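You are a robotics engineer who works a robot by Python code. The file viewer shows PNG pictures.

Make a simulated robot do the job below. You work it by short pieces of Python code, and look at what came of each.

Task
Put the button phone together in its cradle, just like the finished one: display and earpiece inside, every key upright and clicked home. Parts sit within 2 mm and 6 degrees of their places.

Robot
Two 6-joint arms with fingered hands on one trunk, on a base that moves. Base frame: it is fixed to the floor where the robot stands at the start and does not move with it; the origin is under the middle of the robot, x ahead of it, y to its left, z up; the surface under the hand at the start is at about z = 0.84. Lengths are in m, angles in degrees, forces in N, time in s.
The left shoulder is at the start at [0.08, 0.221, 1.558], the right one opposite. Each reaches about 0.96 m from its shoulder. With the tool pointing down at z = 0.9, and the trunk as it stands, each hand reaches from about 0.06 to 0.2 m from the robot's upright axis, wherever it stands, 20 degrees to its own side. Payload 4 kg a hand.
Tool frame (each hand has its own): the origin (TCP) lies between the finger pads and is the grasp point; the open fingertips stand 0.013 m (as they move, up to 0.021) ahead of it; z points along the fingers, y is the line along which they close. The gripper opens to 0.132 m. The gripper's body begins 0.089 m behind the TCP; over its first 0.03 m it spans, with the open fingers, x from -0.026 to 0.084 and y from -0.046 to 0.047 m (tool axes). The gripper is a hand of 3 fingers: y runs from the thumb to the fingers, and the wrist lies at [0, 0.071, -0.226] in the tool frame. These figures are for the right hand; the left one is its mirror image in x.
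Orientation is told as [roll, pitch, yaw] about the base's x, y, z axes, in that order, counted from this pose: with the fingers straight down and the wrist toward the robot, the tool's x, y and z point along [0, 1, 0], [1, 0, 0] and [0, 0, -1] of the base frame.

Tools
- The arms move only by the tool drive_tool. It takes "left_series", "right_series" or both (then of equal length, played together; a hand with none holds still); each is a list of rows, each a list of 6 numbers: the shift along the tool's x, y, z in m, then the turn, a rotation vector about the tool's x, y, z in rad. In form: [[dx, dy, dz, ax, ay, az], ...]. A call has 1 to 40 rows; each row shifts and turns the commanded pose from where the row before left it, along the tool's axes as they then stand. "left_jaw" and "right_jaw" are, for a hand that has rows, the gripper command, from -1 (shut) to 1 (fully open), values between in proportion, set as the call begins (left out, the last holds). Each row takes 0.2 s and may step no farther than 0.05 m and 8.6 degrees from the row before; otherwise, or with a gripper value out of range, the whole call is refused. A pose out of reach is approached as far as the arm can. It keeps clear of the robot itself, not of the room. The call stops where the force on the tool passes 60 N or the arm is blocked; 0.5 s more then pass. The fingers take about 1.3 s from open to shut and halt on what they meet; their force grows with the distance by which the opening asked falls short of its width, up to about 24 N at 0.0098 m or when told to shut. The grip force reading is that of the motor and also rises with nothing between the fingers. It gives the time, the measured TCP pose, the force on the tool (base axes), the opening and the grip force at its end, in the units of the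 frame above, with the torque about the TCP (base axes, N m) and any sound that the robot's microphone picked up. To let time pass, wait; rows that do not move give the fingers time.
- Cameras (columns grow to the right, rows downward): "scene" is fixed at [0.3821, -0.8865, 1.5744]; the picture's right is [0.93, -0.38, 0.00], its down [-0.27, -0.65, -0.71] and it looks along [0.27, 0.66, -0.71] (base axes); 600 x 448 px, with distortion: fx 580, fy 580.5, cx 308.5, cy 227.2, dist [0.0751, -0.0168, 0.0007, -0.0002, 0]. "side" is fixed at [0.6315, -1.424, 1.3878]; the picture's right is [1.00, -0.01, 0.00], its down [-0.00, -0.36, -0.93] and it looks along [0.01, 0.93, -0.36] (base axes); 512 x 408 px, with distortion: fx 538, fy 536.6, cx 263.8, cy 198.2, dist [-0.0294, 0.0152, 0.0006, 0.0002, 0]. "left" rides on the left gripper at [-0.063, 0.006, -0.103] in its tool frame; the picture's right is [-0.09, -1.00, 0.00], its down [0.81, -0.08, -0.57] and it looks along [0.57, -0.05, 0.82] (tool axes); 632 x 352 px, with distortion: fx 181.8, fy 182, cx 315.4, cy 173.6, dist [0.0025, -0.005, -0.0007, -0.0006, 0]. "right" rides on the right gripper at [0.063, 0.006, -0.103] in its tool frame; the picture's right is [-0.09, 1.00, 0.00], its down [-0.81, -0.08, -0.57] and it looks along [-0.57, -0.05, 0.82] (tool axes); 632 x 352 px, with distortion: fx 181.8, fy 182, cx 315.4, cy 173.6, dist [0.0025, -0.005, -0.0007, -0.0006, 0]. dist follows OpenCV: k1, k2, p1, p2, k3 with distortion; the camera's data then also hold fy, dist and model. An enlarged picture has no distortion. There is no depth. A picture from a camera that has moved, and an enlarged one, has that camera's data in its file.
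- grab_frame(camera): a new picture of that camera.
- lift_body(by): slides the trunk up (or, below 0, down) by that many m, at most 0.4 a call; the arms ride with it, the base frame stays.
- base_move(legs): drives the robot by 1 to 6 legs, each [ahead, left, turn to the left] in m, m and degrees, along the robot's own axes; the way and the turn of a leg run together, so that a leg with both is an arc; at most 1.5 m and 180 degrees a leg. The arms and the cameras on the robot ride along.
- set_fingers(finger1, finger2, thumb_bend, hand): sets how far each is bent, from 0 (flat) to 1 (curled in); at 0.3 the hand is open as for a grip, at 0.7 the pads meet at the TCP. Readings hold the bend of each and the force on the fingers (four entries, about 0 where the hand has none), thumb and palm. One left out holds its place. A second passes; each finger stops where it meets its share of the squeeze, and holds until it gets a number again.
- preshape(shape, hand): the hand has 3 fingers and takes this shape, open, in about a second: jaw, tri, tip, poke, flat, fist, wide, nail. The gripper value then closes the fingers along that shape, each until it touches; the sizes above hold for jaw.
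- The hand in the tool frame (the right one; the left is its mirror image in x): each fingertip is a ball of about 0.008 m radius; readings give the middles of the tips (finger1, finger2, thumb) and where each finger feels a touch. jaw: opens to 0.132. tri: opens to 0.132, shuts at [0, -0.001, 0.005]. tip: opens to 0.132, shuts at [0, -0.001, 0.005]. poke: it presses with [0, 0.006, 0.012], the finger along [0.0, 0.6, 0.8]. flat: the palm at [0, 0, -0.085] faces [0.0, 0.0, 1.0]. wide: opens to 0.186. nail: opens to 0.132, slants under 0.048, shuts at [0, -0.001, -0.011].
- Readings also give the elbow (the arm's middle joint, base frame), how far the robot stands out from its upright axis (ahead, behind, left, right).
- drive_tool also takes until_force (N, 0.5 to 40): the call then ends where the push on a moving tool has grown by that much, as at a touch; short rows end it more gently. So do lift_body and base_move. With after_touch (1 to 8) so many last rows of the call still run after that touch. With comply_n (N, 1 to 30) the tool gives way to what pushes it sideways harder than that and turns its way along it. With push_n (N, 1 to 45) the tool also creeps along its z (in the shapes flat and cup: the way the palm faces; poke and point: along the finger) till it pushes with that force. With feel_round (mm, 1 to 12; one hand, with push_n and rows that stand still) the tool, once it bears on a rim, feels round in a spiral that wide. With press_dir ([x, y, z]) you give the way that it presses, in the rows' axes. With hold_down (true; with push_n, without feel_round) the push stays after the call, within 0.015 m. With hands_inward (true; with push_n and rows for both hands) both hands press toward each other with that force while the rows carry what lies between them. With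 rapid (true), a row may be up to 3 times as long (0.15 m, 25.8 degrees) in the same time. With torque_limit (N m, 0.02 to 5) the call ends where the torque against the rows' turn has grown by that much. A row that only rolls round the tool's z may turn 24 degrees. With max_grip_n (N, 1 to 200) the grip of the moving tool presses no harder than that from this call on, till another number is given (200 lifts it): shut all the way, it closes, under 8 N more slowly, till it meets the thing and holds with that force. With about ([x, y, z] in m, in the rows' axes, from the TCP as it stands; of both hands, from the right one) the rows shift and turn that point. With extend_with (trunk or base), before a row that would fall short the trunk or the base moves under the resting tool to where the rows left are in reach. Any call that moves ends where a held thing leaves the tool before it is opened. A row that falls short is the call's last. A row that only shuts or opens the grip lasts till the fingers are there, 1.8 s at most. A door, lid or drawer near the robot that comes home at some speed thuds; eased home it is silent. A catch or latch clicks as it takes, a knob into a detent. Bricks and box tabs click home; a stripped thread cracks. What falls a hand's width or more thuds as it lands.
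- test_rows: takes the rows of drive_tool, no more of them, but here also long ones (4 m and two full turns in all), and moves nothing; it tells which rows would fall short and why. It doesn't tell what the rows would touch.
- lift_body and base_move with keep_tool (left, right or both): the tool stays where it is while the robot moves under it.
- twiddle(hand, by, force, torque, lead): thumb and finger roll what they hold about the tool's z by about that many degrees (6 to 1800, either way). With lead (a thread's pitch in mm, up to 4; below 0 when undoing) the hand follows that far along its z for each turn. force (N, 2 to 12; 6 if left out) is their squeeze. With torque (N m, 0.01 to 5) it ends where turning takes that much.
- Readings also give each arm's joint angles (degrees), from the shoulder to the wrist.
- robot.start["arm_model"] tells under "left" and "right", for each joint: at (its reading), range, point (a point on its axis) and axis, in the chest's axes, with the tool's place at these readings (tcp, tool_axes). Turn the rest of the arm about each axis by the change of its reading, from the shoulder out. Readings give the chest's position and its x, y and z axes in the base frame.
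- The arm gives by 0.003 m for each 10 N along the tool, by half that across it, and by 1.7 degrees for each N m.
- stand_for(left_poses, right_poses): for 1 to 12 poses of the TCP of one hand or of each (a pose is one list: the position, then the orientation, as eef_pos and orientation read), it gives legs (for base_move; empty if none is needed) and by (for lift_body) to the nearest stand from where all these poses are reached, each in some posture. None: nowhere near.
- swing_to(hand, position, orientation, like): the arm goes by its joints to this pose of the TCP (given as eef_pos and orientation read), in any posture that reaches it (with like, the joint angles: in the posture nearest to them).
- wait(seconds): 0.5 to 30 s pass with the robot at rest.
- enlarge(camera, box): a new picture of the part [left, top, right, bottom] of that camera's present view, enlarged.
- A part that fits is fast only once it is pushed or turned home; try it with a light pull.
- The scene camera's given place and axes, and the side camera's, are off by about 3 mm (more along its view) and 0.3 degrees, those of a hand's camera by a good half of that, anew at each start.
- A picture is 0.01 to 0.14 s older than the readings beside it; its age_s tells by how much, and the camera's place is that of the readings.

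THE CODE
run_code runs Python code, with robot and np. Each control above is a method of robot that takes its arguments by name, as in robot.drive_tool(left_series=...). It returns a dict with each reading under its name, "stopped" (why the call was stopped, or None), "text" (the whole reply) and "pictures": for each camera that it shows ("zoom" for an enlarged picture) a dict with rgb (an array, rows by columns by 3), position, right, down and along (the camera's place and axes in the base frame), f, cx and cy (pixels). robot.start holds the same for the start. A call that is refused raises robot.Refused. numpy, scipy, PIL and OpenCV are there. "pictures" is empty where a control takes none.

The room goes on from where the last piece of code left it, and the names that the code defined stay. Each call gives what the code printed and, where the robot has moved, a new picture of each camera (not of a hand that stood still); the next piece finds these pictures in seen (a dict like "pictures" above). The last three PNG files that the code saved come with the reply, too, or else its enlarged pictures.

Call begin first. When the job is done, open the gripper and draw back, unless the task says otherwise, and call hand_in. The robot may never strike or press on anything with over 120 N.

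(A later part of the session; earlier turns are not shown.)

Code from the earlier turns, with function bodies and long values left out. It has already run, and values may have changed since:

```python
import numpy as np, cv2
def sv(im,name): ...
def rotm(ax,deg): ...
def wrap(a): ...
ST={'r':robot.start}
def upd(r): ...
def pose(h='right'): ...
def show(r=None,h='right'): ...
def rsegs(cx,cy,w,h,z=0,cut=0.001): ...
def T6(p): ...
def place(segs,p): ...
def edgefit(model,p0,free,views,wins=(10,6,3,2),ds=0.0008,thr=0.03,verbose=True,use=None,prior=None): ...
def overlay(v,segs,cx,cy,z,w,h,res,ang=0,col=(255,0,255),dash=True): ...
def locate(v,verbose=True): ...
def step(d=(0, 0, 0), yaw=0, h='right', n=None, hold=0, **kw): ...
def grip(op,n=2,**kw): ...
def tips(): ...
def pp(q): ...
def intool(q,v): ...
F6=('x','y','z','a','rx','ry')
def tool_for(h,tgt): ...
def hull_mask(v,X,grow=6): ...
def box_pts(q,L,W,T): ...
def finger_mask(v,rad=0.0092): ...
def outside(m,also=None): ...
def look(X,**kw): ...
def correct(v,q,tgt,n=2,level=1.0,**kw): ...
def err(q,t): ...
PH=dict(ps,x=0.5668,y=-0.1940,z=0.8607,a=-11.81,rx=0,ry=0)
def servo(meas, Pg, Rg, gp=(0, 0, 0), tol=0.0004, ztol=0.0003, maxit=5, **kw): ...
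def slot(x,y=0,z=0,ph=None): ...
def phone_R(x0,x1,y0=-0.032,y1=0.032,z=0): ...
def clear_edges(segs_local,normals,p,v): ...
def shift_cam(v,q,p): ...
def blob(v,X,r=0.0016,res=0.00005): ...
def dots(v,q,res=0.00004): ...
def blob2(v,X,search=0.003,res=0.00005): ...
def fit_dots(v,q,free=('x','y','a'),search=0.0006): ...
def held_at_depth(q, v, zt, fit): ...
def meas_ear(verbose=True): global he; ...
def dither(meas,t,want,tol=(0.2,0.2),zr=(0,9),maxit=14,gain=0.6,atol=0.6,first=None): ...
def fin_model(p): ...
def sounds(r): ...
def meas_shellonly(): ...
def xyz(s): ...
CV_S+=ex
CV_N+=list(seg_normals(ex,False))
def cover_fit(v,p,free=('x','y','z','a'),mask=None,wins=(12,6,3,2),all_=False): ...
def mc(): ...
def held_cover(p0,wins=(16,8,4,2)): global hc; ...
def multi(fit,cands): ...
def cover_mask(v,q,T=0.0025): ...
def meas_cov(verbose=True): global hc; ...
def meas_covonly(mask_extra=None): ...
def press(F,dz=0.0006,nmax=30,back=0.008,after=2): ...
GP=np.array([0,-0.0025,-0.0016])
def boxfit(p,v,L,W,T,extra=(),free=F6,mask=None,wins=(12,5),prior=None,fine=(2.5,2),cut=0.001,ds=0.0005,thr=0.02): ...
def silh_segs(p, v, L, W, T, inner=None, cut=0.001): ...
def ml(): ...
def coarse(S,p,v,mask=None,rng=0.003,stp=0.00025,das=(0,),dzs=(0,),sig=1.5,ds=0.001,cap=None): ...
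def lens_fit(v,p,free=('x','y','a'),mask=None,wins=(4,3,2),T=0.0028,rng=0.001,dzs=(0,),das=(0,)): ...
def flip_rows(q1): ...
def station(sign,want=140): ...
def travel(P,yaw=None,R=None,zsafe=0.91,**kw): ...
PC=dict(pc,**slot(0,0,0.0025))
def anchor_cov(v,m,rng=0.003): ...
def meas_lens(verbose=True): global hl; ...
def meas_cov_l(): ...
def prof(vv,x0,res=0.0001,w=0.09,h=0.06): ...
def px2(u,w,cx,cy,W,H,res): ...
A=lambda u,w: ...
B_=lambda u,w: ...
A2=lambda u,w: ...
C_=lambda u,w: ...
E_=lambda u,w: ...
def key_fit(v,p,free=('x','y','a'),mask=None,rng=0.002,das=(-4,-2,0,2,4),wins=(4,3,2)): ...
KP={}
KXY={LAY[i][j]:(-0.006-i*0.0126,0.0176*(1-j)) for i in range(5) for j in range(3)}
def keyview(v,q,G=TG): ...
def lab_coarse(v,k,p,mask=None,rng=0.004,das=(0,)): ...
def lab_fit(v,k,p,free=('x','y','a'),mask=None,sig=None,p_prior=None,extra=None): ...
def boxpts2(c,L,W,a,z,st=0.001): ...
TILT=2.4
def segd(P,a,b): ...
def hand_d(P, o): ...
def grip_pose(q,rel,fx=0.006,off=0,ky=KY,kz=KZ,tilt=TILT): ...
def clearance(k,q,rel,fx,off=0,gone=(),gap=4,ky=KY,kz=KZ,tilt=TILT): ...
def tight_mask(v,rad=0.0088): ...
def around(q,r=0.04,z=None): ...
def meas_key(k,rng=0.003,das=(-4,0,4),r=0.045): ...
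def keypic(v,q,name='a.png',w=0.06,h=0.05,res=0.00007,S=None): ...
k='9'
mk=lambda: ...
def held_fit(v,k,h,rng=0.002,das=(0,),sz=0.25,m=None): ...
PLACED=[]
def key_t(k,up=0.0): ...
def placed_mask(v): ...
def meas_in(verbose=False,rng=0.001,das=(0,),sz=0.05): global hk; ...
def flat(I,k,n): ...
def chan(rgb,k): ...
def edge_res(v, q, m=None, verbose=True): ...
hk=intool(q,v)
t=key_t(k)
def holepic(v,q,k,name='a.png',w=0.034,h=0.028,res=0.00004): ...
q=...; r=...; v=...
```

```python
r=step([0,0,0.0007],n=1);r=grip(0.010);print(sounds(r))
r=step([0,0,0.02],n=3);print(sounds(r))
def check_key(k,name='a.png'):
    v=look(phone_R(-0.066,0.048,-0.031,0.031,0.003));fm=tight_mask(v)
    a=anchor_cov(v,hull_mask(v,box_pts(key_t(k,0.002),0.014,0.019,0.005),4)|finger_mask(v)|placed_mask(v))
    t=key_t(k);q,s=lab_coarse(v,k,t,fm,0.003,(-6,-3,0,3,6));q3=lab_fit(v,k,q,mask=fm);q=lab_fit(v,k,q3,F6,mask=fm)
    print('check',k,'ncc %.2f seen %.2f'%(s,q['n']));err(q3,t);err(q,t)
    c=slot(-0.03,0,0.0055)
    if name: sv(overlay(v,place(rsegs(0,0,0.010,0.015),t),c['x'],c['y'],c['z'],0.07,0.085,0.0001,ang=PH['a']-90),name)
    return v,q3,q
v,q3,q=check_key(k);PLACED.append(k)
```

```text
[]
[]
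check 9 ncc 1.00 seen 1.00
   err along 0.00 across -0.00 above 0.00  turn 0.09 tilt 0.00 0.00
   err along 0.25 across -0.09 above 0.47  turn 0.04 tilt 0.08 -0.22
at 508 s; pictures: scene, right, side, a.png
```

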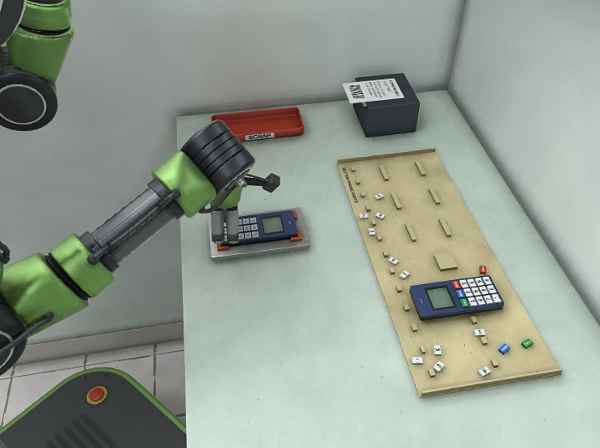

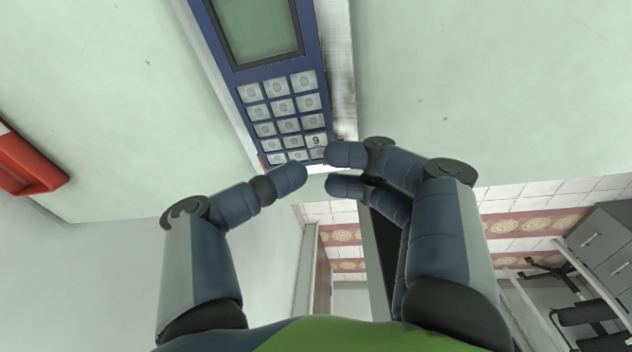

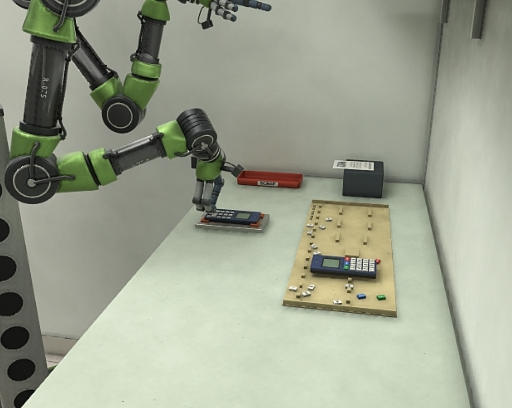

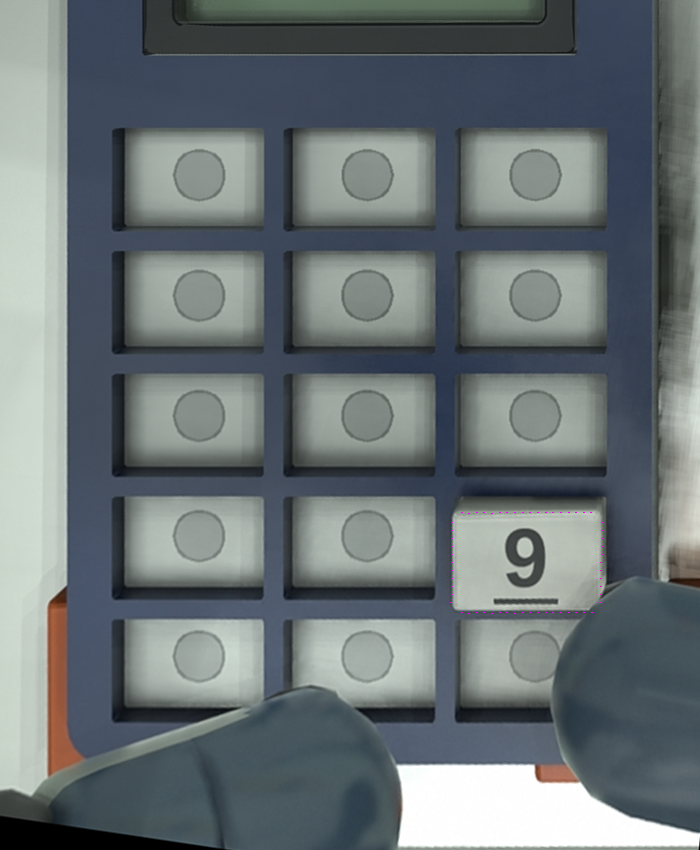

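```python
KY=-0.0014;KZ=-0.0037
def approach(k,rel,fx=0.0066,off=-6,op=0.010,ky=None,kz=None,tilt=TILT,zsafe=0.89):
    global GP
    GP=dict(rel=rel,fx=fx,off=off,ky=KY if ky is None else ky,kz=KZ if kz is None else kz,tilt=tilt)
    if abs(ST['r']['right_opening']-op)>0.001: grip(op)
    P,R=grip_pose(KP[k],**GP);old=dict(KP[k])
    travel(P+[0,0,0.025],R=R,zsafe=zsafe)
    v=meas_key(k,0.006,(-8,-4,0,4,8))
    if v.get('bad') or np.hypot(old['x']-KP[k]['x'],old['y']-KP[k]['y'])>0.002: keypic(v,v['q']);raise RuntimeError('key not where expected')
    return v
def descend(k,ztol=0.00025):
    P,R=grip_pose(KP[k],**GP)
    def mk():
        v=meas_key(k,0.0015,(0,),quiet=True) ;return v
    v=servo(mk,P+[0,0,0.0045],R,tol=0.0009,ztol=0.001,maxit=2,until_force=3)
    v=servo(mk,P,R,tol=0.00055,ztol=ztol,maxit=6,until_force=3)
    print('   forces',ST['r']['right_finger forces'],ST['r'].get('right_touch'));return v
def meas_key(k,rng=0.003,das=(-4,0,4),r=0.045,quiet=False):
    v=look(around(KP[k],r));locate(v,verbose=not quiet);m=tight_mask(v)
    q,s=lab_coarse(v,k,KP[k],m,rng,das);q=lab_fit(v,k,q,mask=m)
    h=intool(q,v);bad=s<0.8 or q['med']>0.15
    if bad or not quiet: print('   key',k,'ncc %.2f seen %.2f res %.3f'%(s,q['n'],q['med']),'xy',round(q['x']*1000,2),round(q['y']*1000,2),'a',round(q['a'],1),'in tool',(h[0]*1000).round(2))
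    if bad: v['bad']=True
    else: KP[k]=q
    v['q']=q;v['m']=m;return v
def close_on(k,op=0.0015,N=4):
    global hk
    r=grip(op,n=3,max_grip_n=N);print('closed',r['right_opening'],r['right_finger forces'],r.get('right_touch'),r['right_mean force'],tips()[:,1:].round(4).tolist())
    v=look(around(KP[k],0.045));locate(v,verbose=False);m=tight_mask(v)
    q,s=lab_coarse(v,k,KP[k],m,0.003,range(-12,13,3));q=lab_fit(v,k,q,('x','y','a','rx','ry'),mask=m,sig=dict(rx=6,ry=6));hk=intool(q,v)
    print('   ncc %.2f'%s,pp(q),(hk[0]*1000).round(2));ff=r['right_finger forces']
    return v,q,(s>0.8 and ff[4]>1.2 and max(ff[:2])>1.2)
def lift(k,up=0.016):
    global hk
    r=step([0,0,0.004],n=3);r=step([0,0,up-0.004],n=3,hold=1);print('lifted',r['right_opening'],r['right_finger forces'],r.get('right_touch'),sounds(r))
    p,Rt=pose();v=look(around(dict(zip('xyz',p+Rt@hk[0])),0.025))
    q=held_fit(v,k,hk,0.003,(-6,-3,0,3,6),sz=0.08);h=intool(q,v);print('   in hand',(h[0]*1000).round(2),pp(q))
    if q['ncc']>0.8: hk=h
    return v,q
k='#';print(clearance(k,KP[k],270,0.0066,-6,gone=PLACED,ky=KY))
v=approach(k,270);v=descend(k);v,q,ok=close_on(k);keypic(v,q)
if ok: v,q=lift(k);keypic(v,q,'b.png')
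```

```text
[(np.float64(2.4895343638264613), 'post2'), (np.float64(3.5108681043338423), 'key6')]
located: inliers 48 of 50 shift [-0.75  0.52  1.23 -0.    0.06 -0.02]
   key # ncc 0.99 seen 1.00 res 0.016 xy 756.66 -225.23 a -107.0 in tool [ 5.92 -2.88 19.32]
   servo 0 [  2.44  -0.38 -18.42] [ 0.15 -0.16  0.19]
   servo 1 [-1.06  0.59 -0.55] [ 0.06 -0.1   0.21]
   servo 2 [-0.19 -0.01  0.51] [ 0.08 -0.13  0.2 ]
   servo 0 [-0.19 -0.01 -3.98] [ 0.07 -0.12  0.2 ]
   servo 1 [ 0.72 -0.82  0.09] [ 0.11 -0.14  0.22]
   servo 2 [0.09 0.22 0.26] [ 0.12 -0.09  0.21]
   servo 3 [-0.    0.17  0.14] [ 0.12 -0.08  0.22]
   forces [0.0, 0.0, 0.0, 0.0, 0.0, 0.0] None
closed 0.0025 [4.0, 0.0, 0.1, 0.0, 4.8, 0.0] [[0.0068, 0.0074, -0.0031], None, [0.0045, -0.0088, -0.0024]] [0.2, -0.1, 1.49] [[0.0119, -0.0102], [0.006, -0.0119], [-0.011, -0.0116]]
   ncc 0.98 x=756.64 y=-225.22 z=849.00 a=-104.31 rx=-0.83 ry=-0.81 n=1.00 med=0.02 [ 6.94 -0.83 -4.07]
lifted 0.0024 [3.8, 0.0, 0.0, 0.0, 3.9, 0.0] [[0.0073, 0.007, -0.003], None, [0.0054, -0.0083, -0.0019]] []
   in hand [ 6.78 -0.75 -3.99] x=756.56 y=-225.79 z=865.67 a=-105.01 rx=1.26 ry=-3.33 n=1.00 med=0.02
at 529 s; pictures: scene, right, side, a.png, b.png
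```

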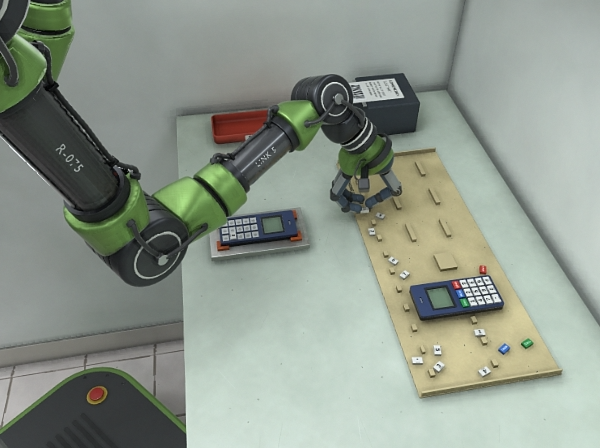

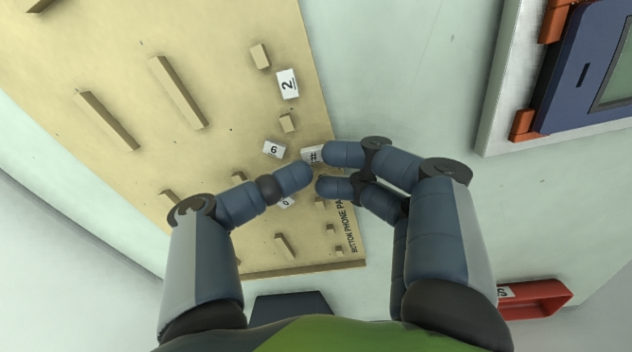

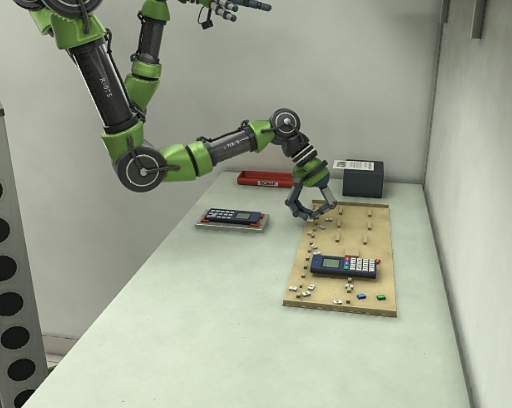

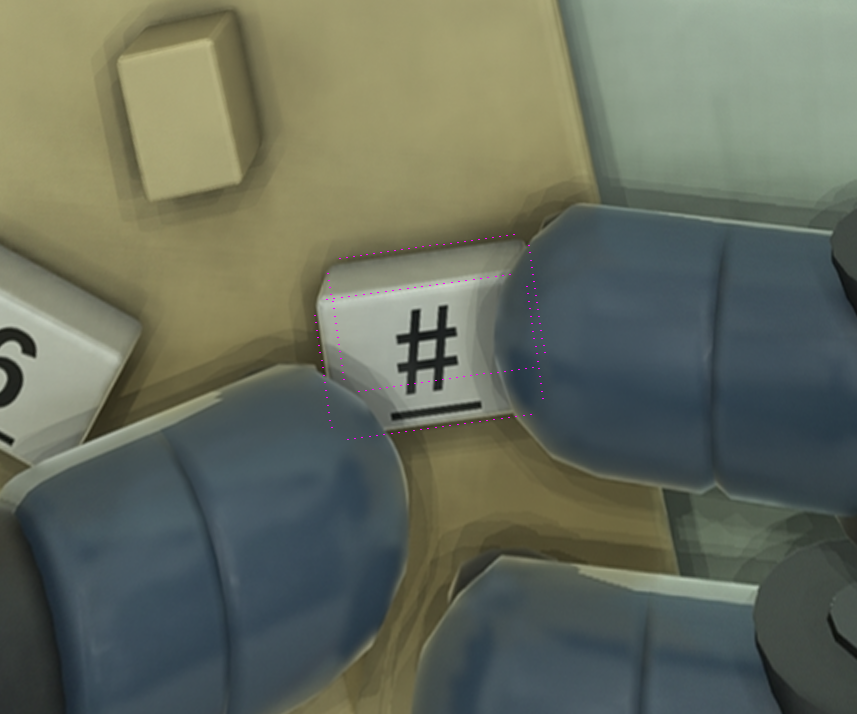

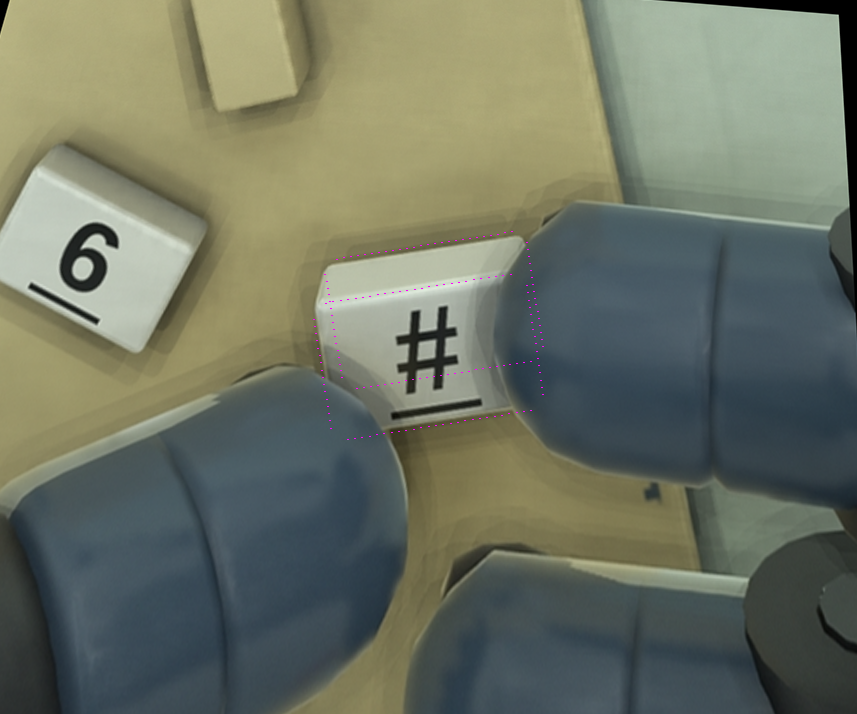

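```python
def berr(q,t):
    R,c=T6(q);b=c+R@[0,0,-0.0055];return rotm([0,0,1],-t['a'])@(b-xyz(t)+[0,0,0.0055])*1000
def hover(k,level=1.0,zsafe=0.89,up=0.0011):
    t=key_t(k);q0=dict(t)
    P,R=tool_for(hk,key_t(k,0.0025+0.011));travel(P,R=R,zsafe=zsafe)
    v,q=meas_in(True,0.002,(-3,0,3));err(q,t)
    correct(v,q,key_t(k,0.0025+0.0045),n=3,level=level);v,q=meas_in();err(q,t)
    correct(v,q,key_t(k,0.0025+up),n=2,level=level if max(abs(q['rx']),abs(q['ry']))>1 else 0);v,q=meas_in();err(q,t)
    return v,q
def line_up(k,v,q,tol=0.3,zr=(2.8,4.2),zt=3.4,maxit=8):
    t=key_t(k)
    for it in range(maxit):
        e=berr(q,t)
        if max(abs(e[:2]))<tol and zr[0]<e[2]<zr[1] and abs(wrap(q['a']-t['a']))<0.7: return v,q,True
        d=np.array([e[0],e[1],e[2]-zt]);d*=np.where(np.abs(d)>1.2,0.9,0.7);c=xyz(q)-rotm([0,0,1],t['a'])@d/1000
        correct(v,q,dict(q,x=c[0],y=c[1],z=c[2],a=q['a']-0.8*wrap(q['a']-t['a'])),n=1,level=0);v,q=meas_in();err(q,t)
    return v,q,False
def enter(k,v,q,zt=1.3):
    t=key_t(k);e=berr(q,t);c=xyz(q)-rotm([0,0,1],t['a'])@np.array([e[0],e[1],e[2]-zt])/1000
    r=correct(v,q,dict(q,x=c[0],y=c[1],z=c[2]),n=2,level=0);v,q=meas_in(sz=0.1);err(q,t);print('   ',r['right_force'] if 'right_force' in r else '',r['right_finger forces'],sounds(r))
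    return v,q
def seat(k,v,q,nmax=9,Fmax=4.5):
    t=key_t(k);heard=[]
    for i in range(nmax):
        if max(abs(q['rx']),abs(q['ry']))>7: print('tipped');break
        r=step([0,0,-0.0005],n=1,hold=2);s=sounds(r);f=r['right_mean force'];heard+=s
        v,q=meas_in(sz=0.2);err(q,t);print('     ',f,s,r['right_finger forces'])
        if s or f[2]>Fmax: break
    return v,q,heard
def let_go(k,op=0.010):
    r=step([0,0,0.0007],n=1);s=sounds(r);r=grip(op);s+=sounds(r);r=step([0,0,0.02],n=3);s+=sounds(r);print('released',s)
v,q=hover(k);v,q,ok=line_up(k,v,q);holepic(v,q,k,'b.png')
if ok:
    v,q=enter(k,v,q);v,q,heard=seat(k,v,q);holepic(v,q,k,'c.png')
    if heard: let_go(k);v,q3,q=check_key(k);PLACED.append(k)
```

```text
held [ 7.15  0.18 -3.99] ncc 0.93 res 0.053 cover 613 0.1
   err along -0.20 across -1.21 above 13.37  turn -1.33 tilt 5.81 -1.44
   err along 0.14 across 0.58 above 7.02  turn -0.16 tilt -0.98 0.08
   err along -0.32 across 1.17 above 3.77  turn -0.01 tilt -5.51 -0.27
   err along 0.42 across 0.63 above 1.90  turn 0.50 tilt -7.07 -1.29
   err along -0.01 across 0.92 above 3.33  turn 0.16 tilt -7.71 -2.43
   err along -3.27 across 0.44 above 1.61  turn 0.04 tilt -7.57 -1.79
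    [1.1, 0.5, 1.1] [3.9, 0.1, 0.0, 0.0, 4.6, 0.0] []
tipped
at 548 s; pictures: scene, right, side, b.png, c.png
```

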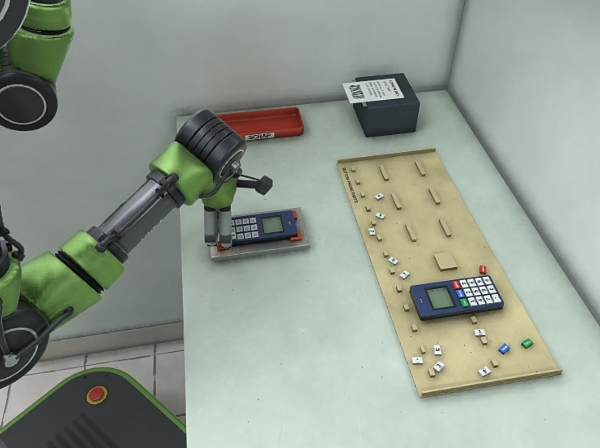

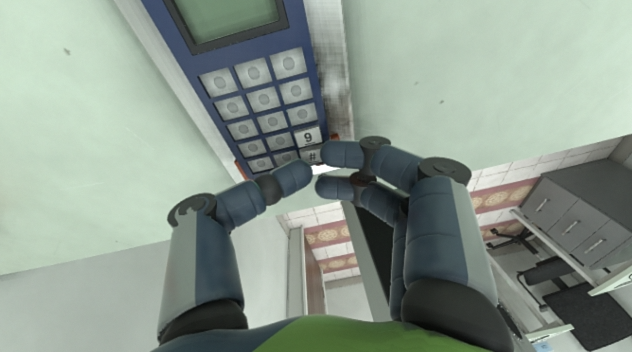

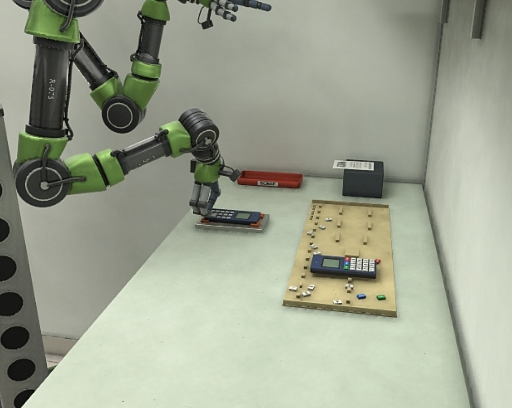

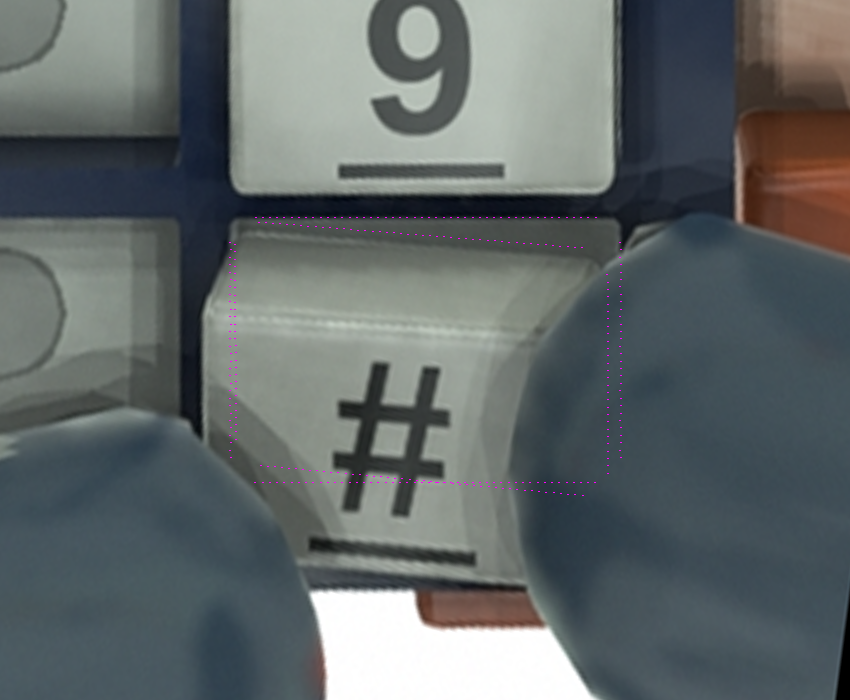

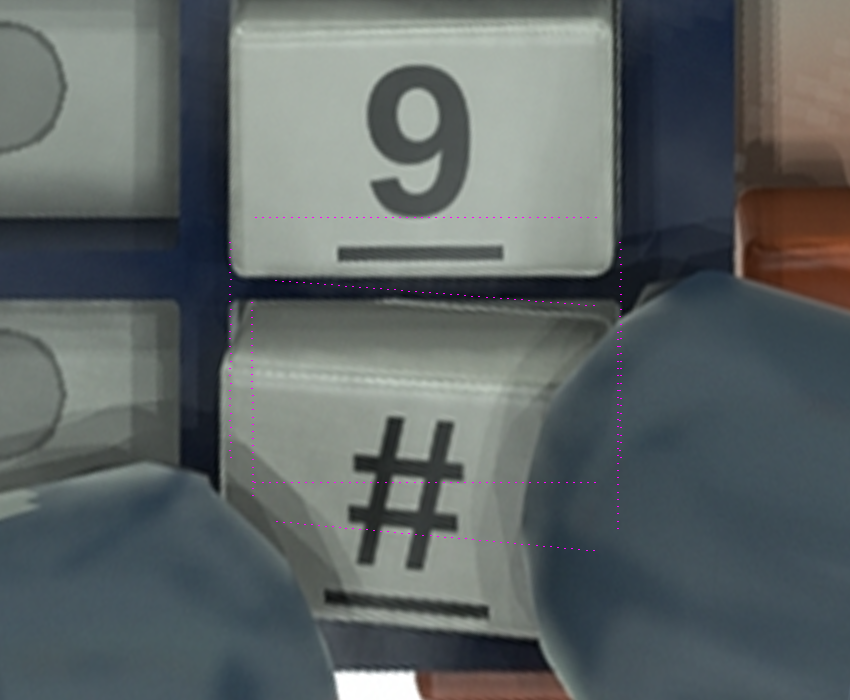

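```python
SH=[np.zeros(3)]
def anchor_cov(v,m,rng=0.0018):
    kk=clear_edges(CV_S,CV_N,PC,v);S=[s for s,a in zip(CV_S,kk) if a]
    pr=dict(PC,x=PC['x']+SH[0][0],y=PC['y']+SH[0][1],z=PC['z']+SH[0][2]);res=[]
    for p0 in (coarse(S,pr,v,m,rng,stp=0.0003,sig=1.5,ds=0.002,cap=0.02),pr):
        q=edgefit(lambda w:place(S,w),p0,['x','y','z','a'],[v],wins=(8,5,3,2),use=outside(m),verbose=False);res.append(q)
        if q['med']<0.17 and q['n']>250 and np.linalg.norm(xyz(q)-xyz(pr))<0.002: break
    q=max(res,key=lambda w:w['n']/(0.1+w['med']))
    d=xyz(q)-xyz(PC)
    if q['med']>0.22 or q['n']<150 or np.linalg.norm(d-SH[0])>0.0026: print('   !! doubtful cover fit',q['n'],round(q['med'],2),(d*1000).round(2))
    else: SH[0]=0.7*SH[0]+0.3*d
    shift_cam(v,q,PC);v['S']=place(S,PC);return q
t=key_t(k)
for i in range(2):
    v,q=meas_in(True);err(q,t);print(berr(q,t),SH,tips()[:,1:].round(4).tolist())
    r=upd(robot.wait(seconds=0.5));print(r['right_finger forces'],r.get('right_touch'),r['right_mean force'],r['right_opening'],r['right_orientation'] if 'right_orientation' in r else '')
holepic(v,q,k)
```

```text
held [ 6.87 -1.31 -3.96] ncc 0.97 res 0.045 cover 636 0.11
   err along 0.03 across 0.43 above 1.63  turn 0.06 tilt -7.57 -1.78
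[ 0.19729589 -0.29868435  1.67631586] [array([-9.91817650e-06,  1.32697936e-04, -4.73251457e-05])] [[0.0108, -0.0095], [0.006, -0.0119], [-0.0116, -0.0109]]
[3.9, 0.1, 0.0, 0.0, 4.6, 0.1] [[0.0074, 0.0058, -0.0034], None, [0.0053, -0.0089, -0.0014]] [0.55, 0.04, 0.7] 0.0015 [-3.2, -5.1, -109.2]
held [ 6.87 -1.31 -3.95] ncc 0.97 res 0.043 cover 624 0.12
   err along 0.04 across 0.31 above 1.56  turn 0.02 tilt -7.49 -1.43
[ 0.17897056 -0.41137947  1.61290618] [array([-4.53669614e-05,  2.11511281e-04, -6.62294619e-05])] [[0.0108, -0.0095], [0.006, -0.0119], [-0.0116, -0.0109]]
[3.9, 0.1, 0.0, 0.0, 4.6, 0.0] [[0.0072, 0.0058, -0.003], None, [0.0044, -0.009, -0.0009]] [0.44, 0.4, 0.69] 0.0015 [-3.2, -5.1, -109.2]
at 549 s; pictures: scene, side, a.png
```

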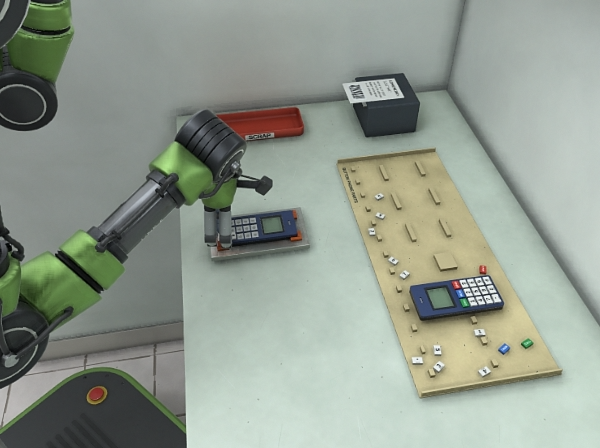

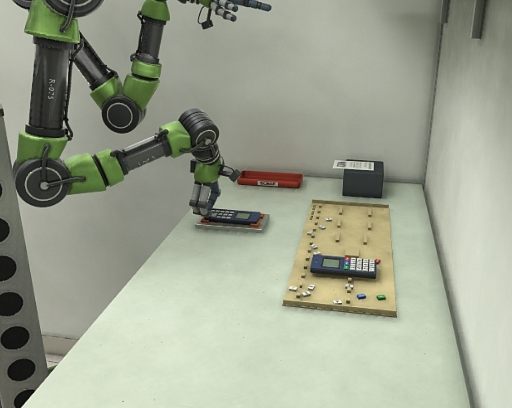

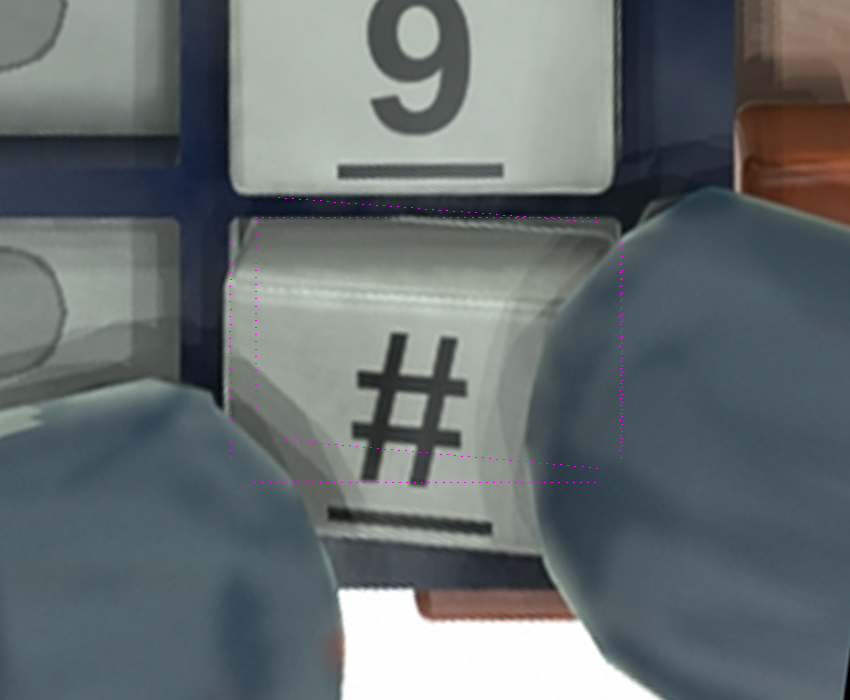

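```python
tg=slot(KXY[k][0],KXY[k][1]+0.0004,0.0055+0.0018)
r=correct(v,q,tg,n=3,level=0.5);v,q=meas_in();err(q,t);print(berr(q,t),r['right_finger forces'])
r=correct(v,q,key_t(k,0.0014),n=3,level=1);v,q=meas_in();err(q,t);print(berr(q,t),r['right_finger forces'])
holepic(v,q,k,'b.png')
if max(abs(q['rx']),abs(q['ry']))<4 and berr(q,t)[2]<2:
    v,q,heard=seat(k,v,q);holepic(v,q,k,'c.png')
    if heard: let_go(k);v,q3,q=check_key(k);PLACED.append(k)
```

```text
err along 0.71 across 0.45 above 1.42  turn 0.15 tilt -4.18 -1.51
[0.85879966 0.0494051  1.43374529] [3.9, 0.0, 0.0, 0.0, 4.0, 0.0]
   err along -0.12 across 0.13 above 2.00  turn 0.10 tilt -1.13 -4.11
[0.27592414 0.01851746 2.01728439] [3.9, 0.0, 0.1, 0.0, 3.8, 0.0]
at 551 s; pictures: scene, right, side, b.png
```

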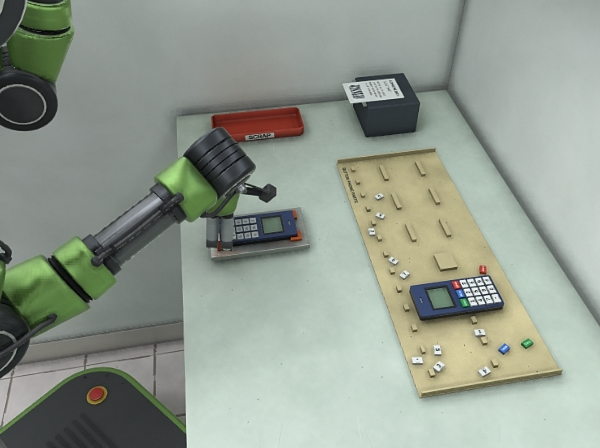

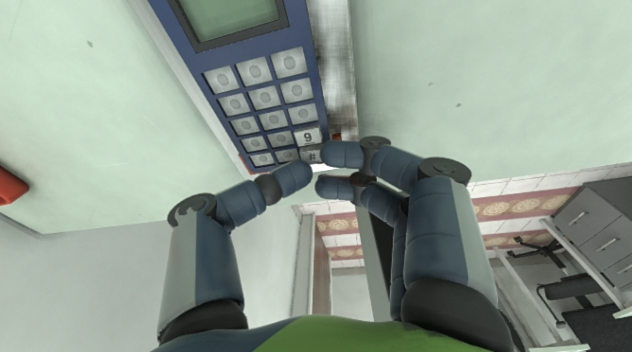

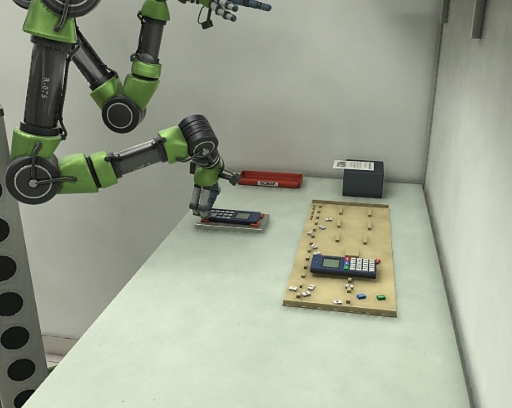

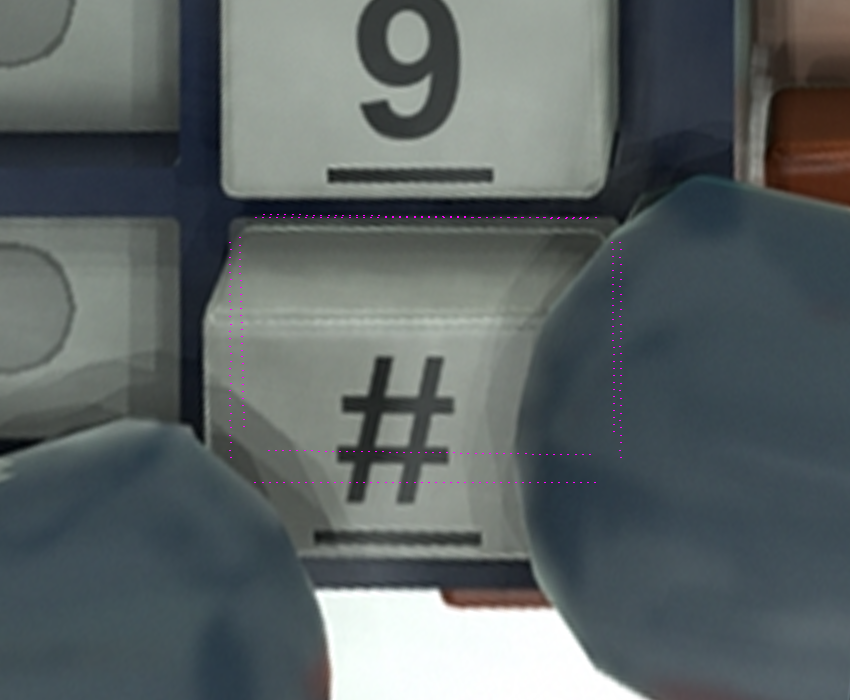

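```python
v,q,heard=seat(k,v,q);holepic(v,q,k,'c.png');print((hk[0]*1000).round(2))
if heard: let_go(k);v,q3,q=check_key(k);PLACED.append(k)
```

```text
err along -0.55 across 0.39 above 1.50  turn 0.02 tilt -1.54 -6.18
      [1.8, -1.18, 0.39] [] [4.2, 0.0, 0.1, 0.0, 3.5, 0.1]
   err along -0.30 across 0.06 above 1.01  turn -0.09 tilt 1.82 -5.11
      [1.56, -0.96, 1.51] [] [4.5, 0.1, 0.0, 0.0, 3.5, 0.0]
   err along -0.13 across -0.05 above 0.60  turn -0.10 tilt 1.87 -1.67
      [0.57, -0.02, 1.24] [] [3.7, 0.1, 0.1, 0.0, 4.4, 0.1]
   err along 0.02 across -0.00 above -0.05  turn 0.07 tilt -0.01 -0.21
      [1.68, -0.1, 2.72] ['heard: snap'] [5.5, 0.1, 0.0, 0.0, 4.9, 0.0]
[ 6.77 -1.12 -3.34]
released []
check # ncc 0.99 seen 1.00
   err along 0.04 across -0.00 above 0.00  turn 0.05 tilt 0.00 0.00
   err along 0.06 across -0.01 above 0.04  turn 0.04 tilt 0.02 -0.20
at 556 s; pictures: scene, right, side, c.png, a.png
```

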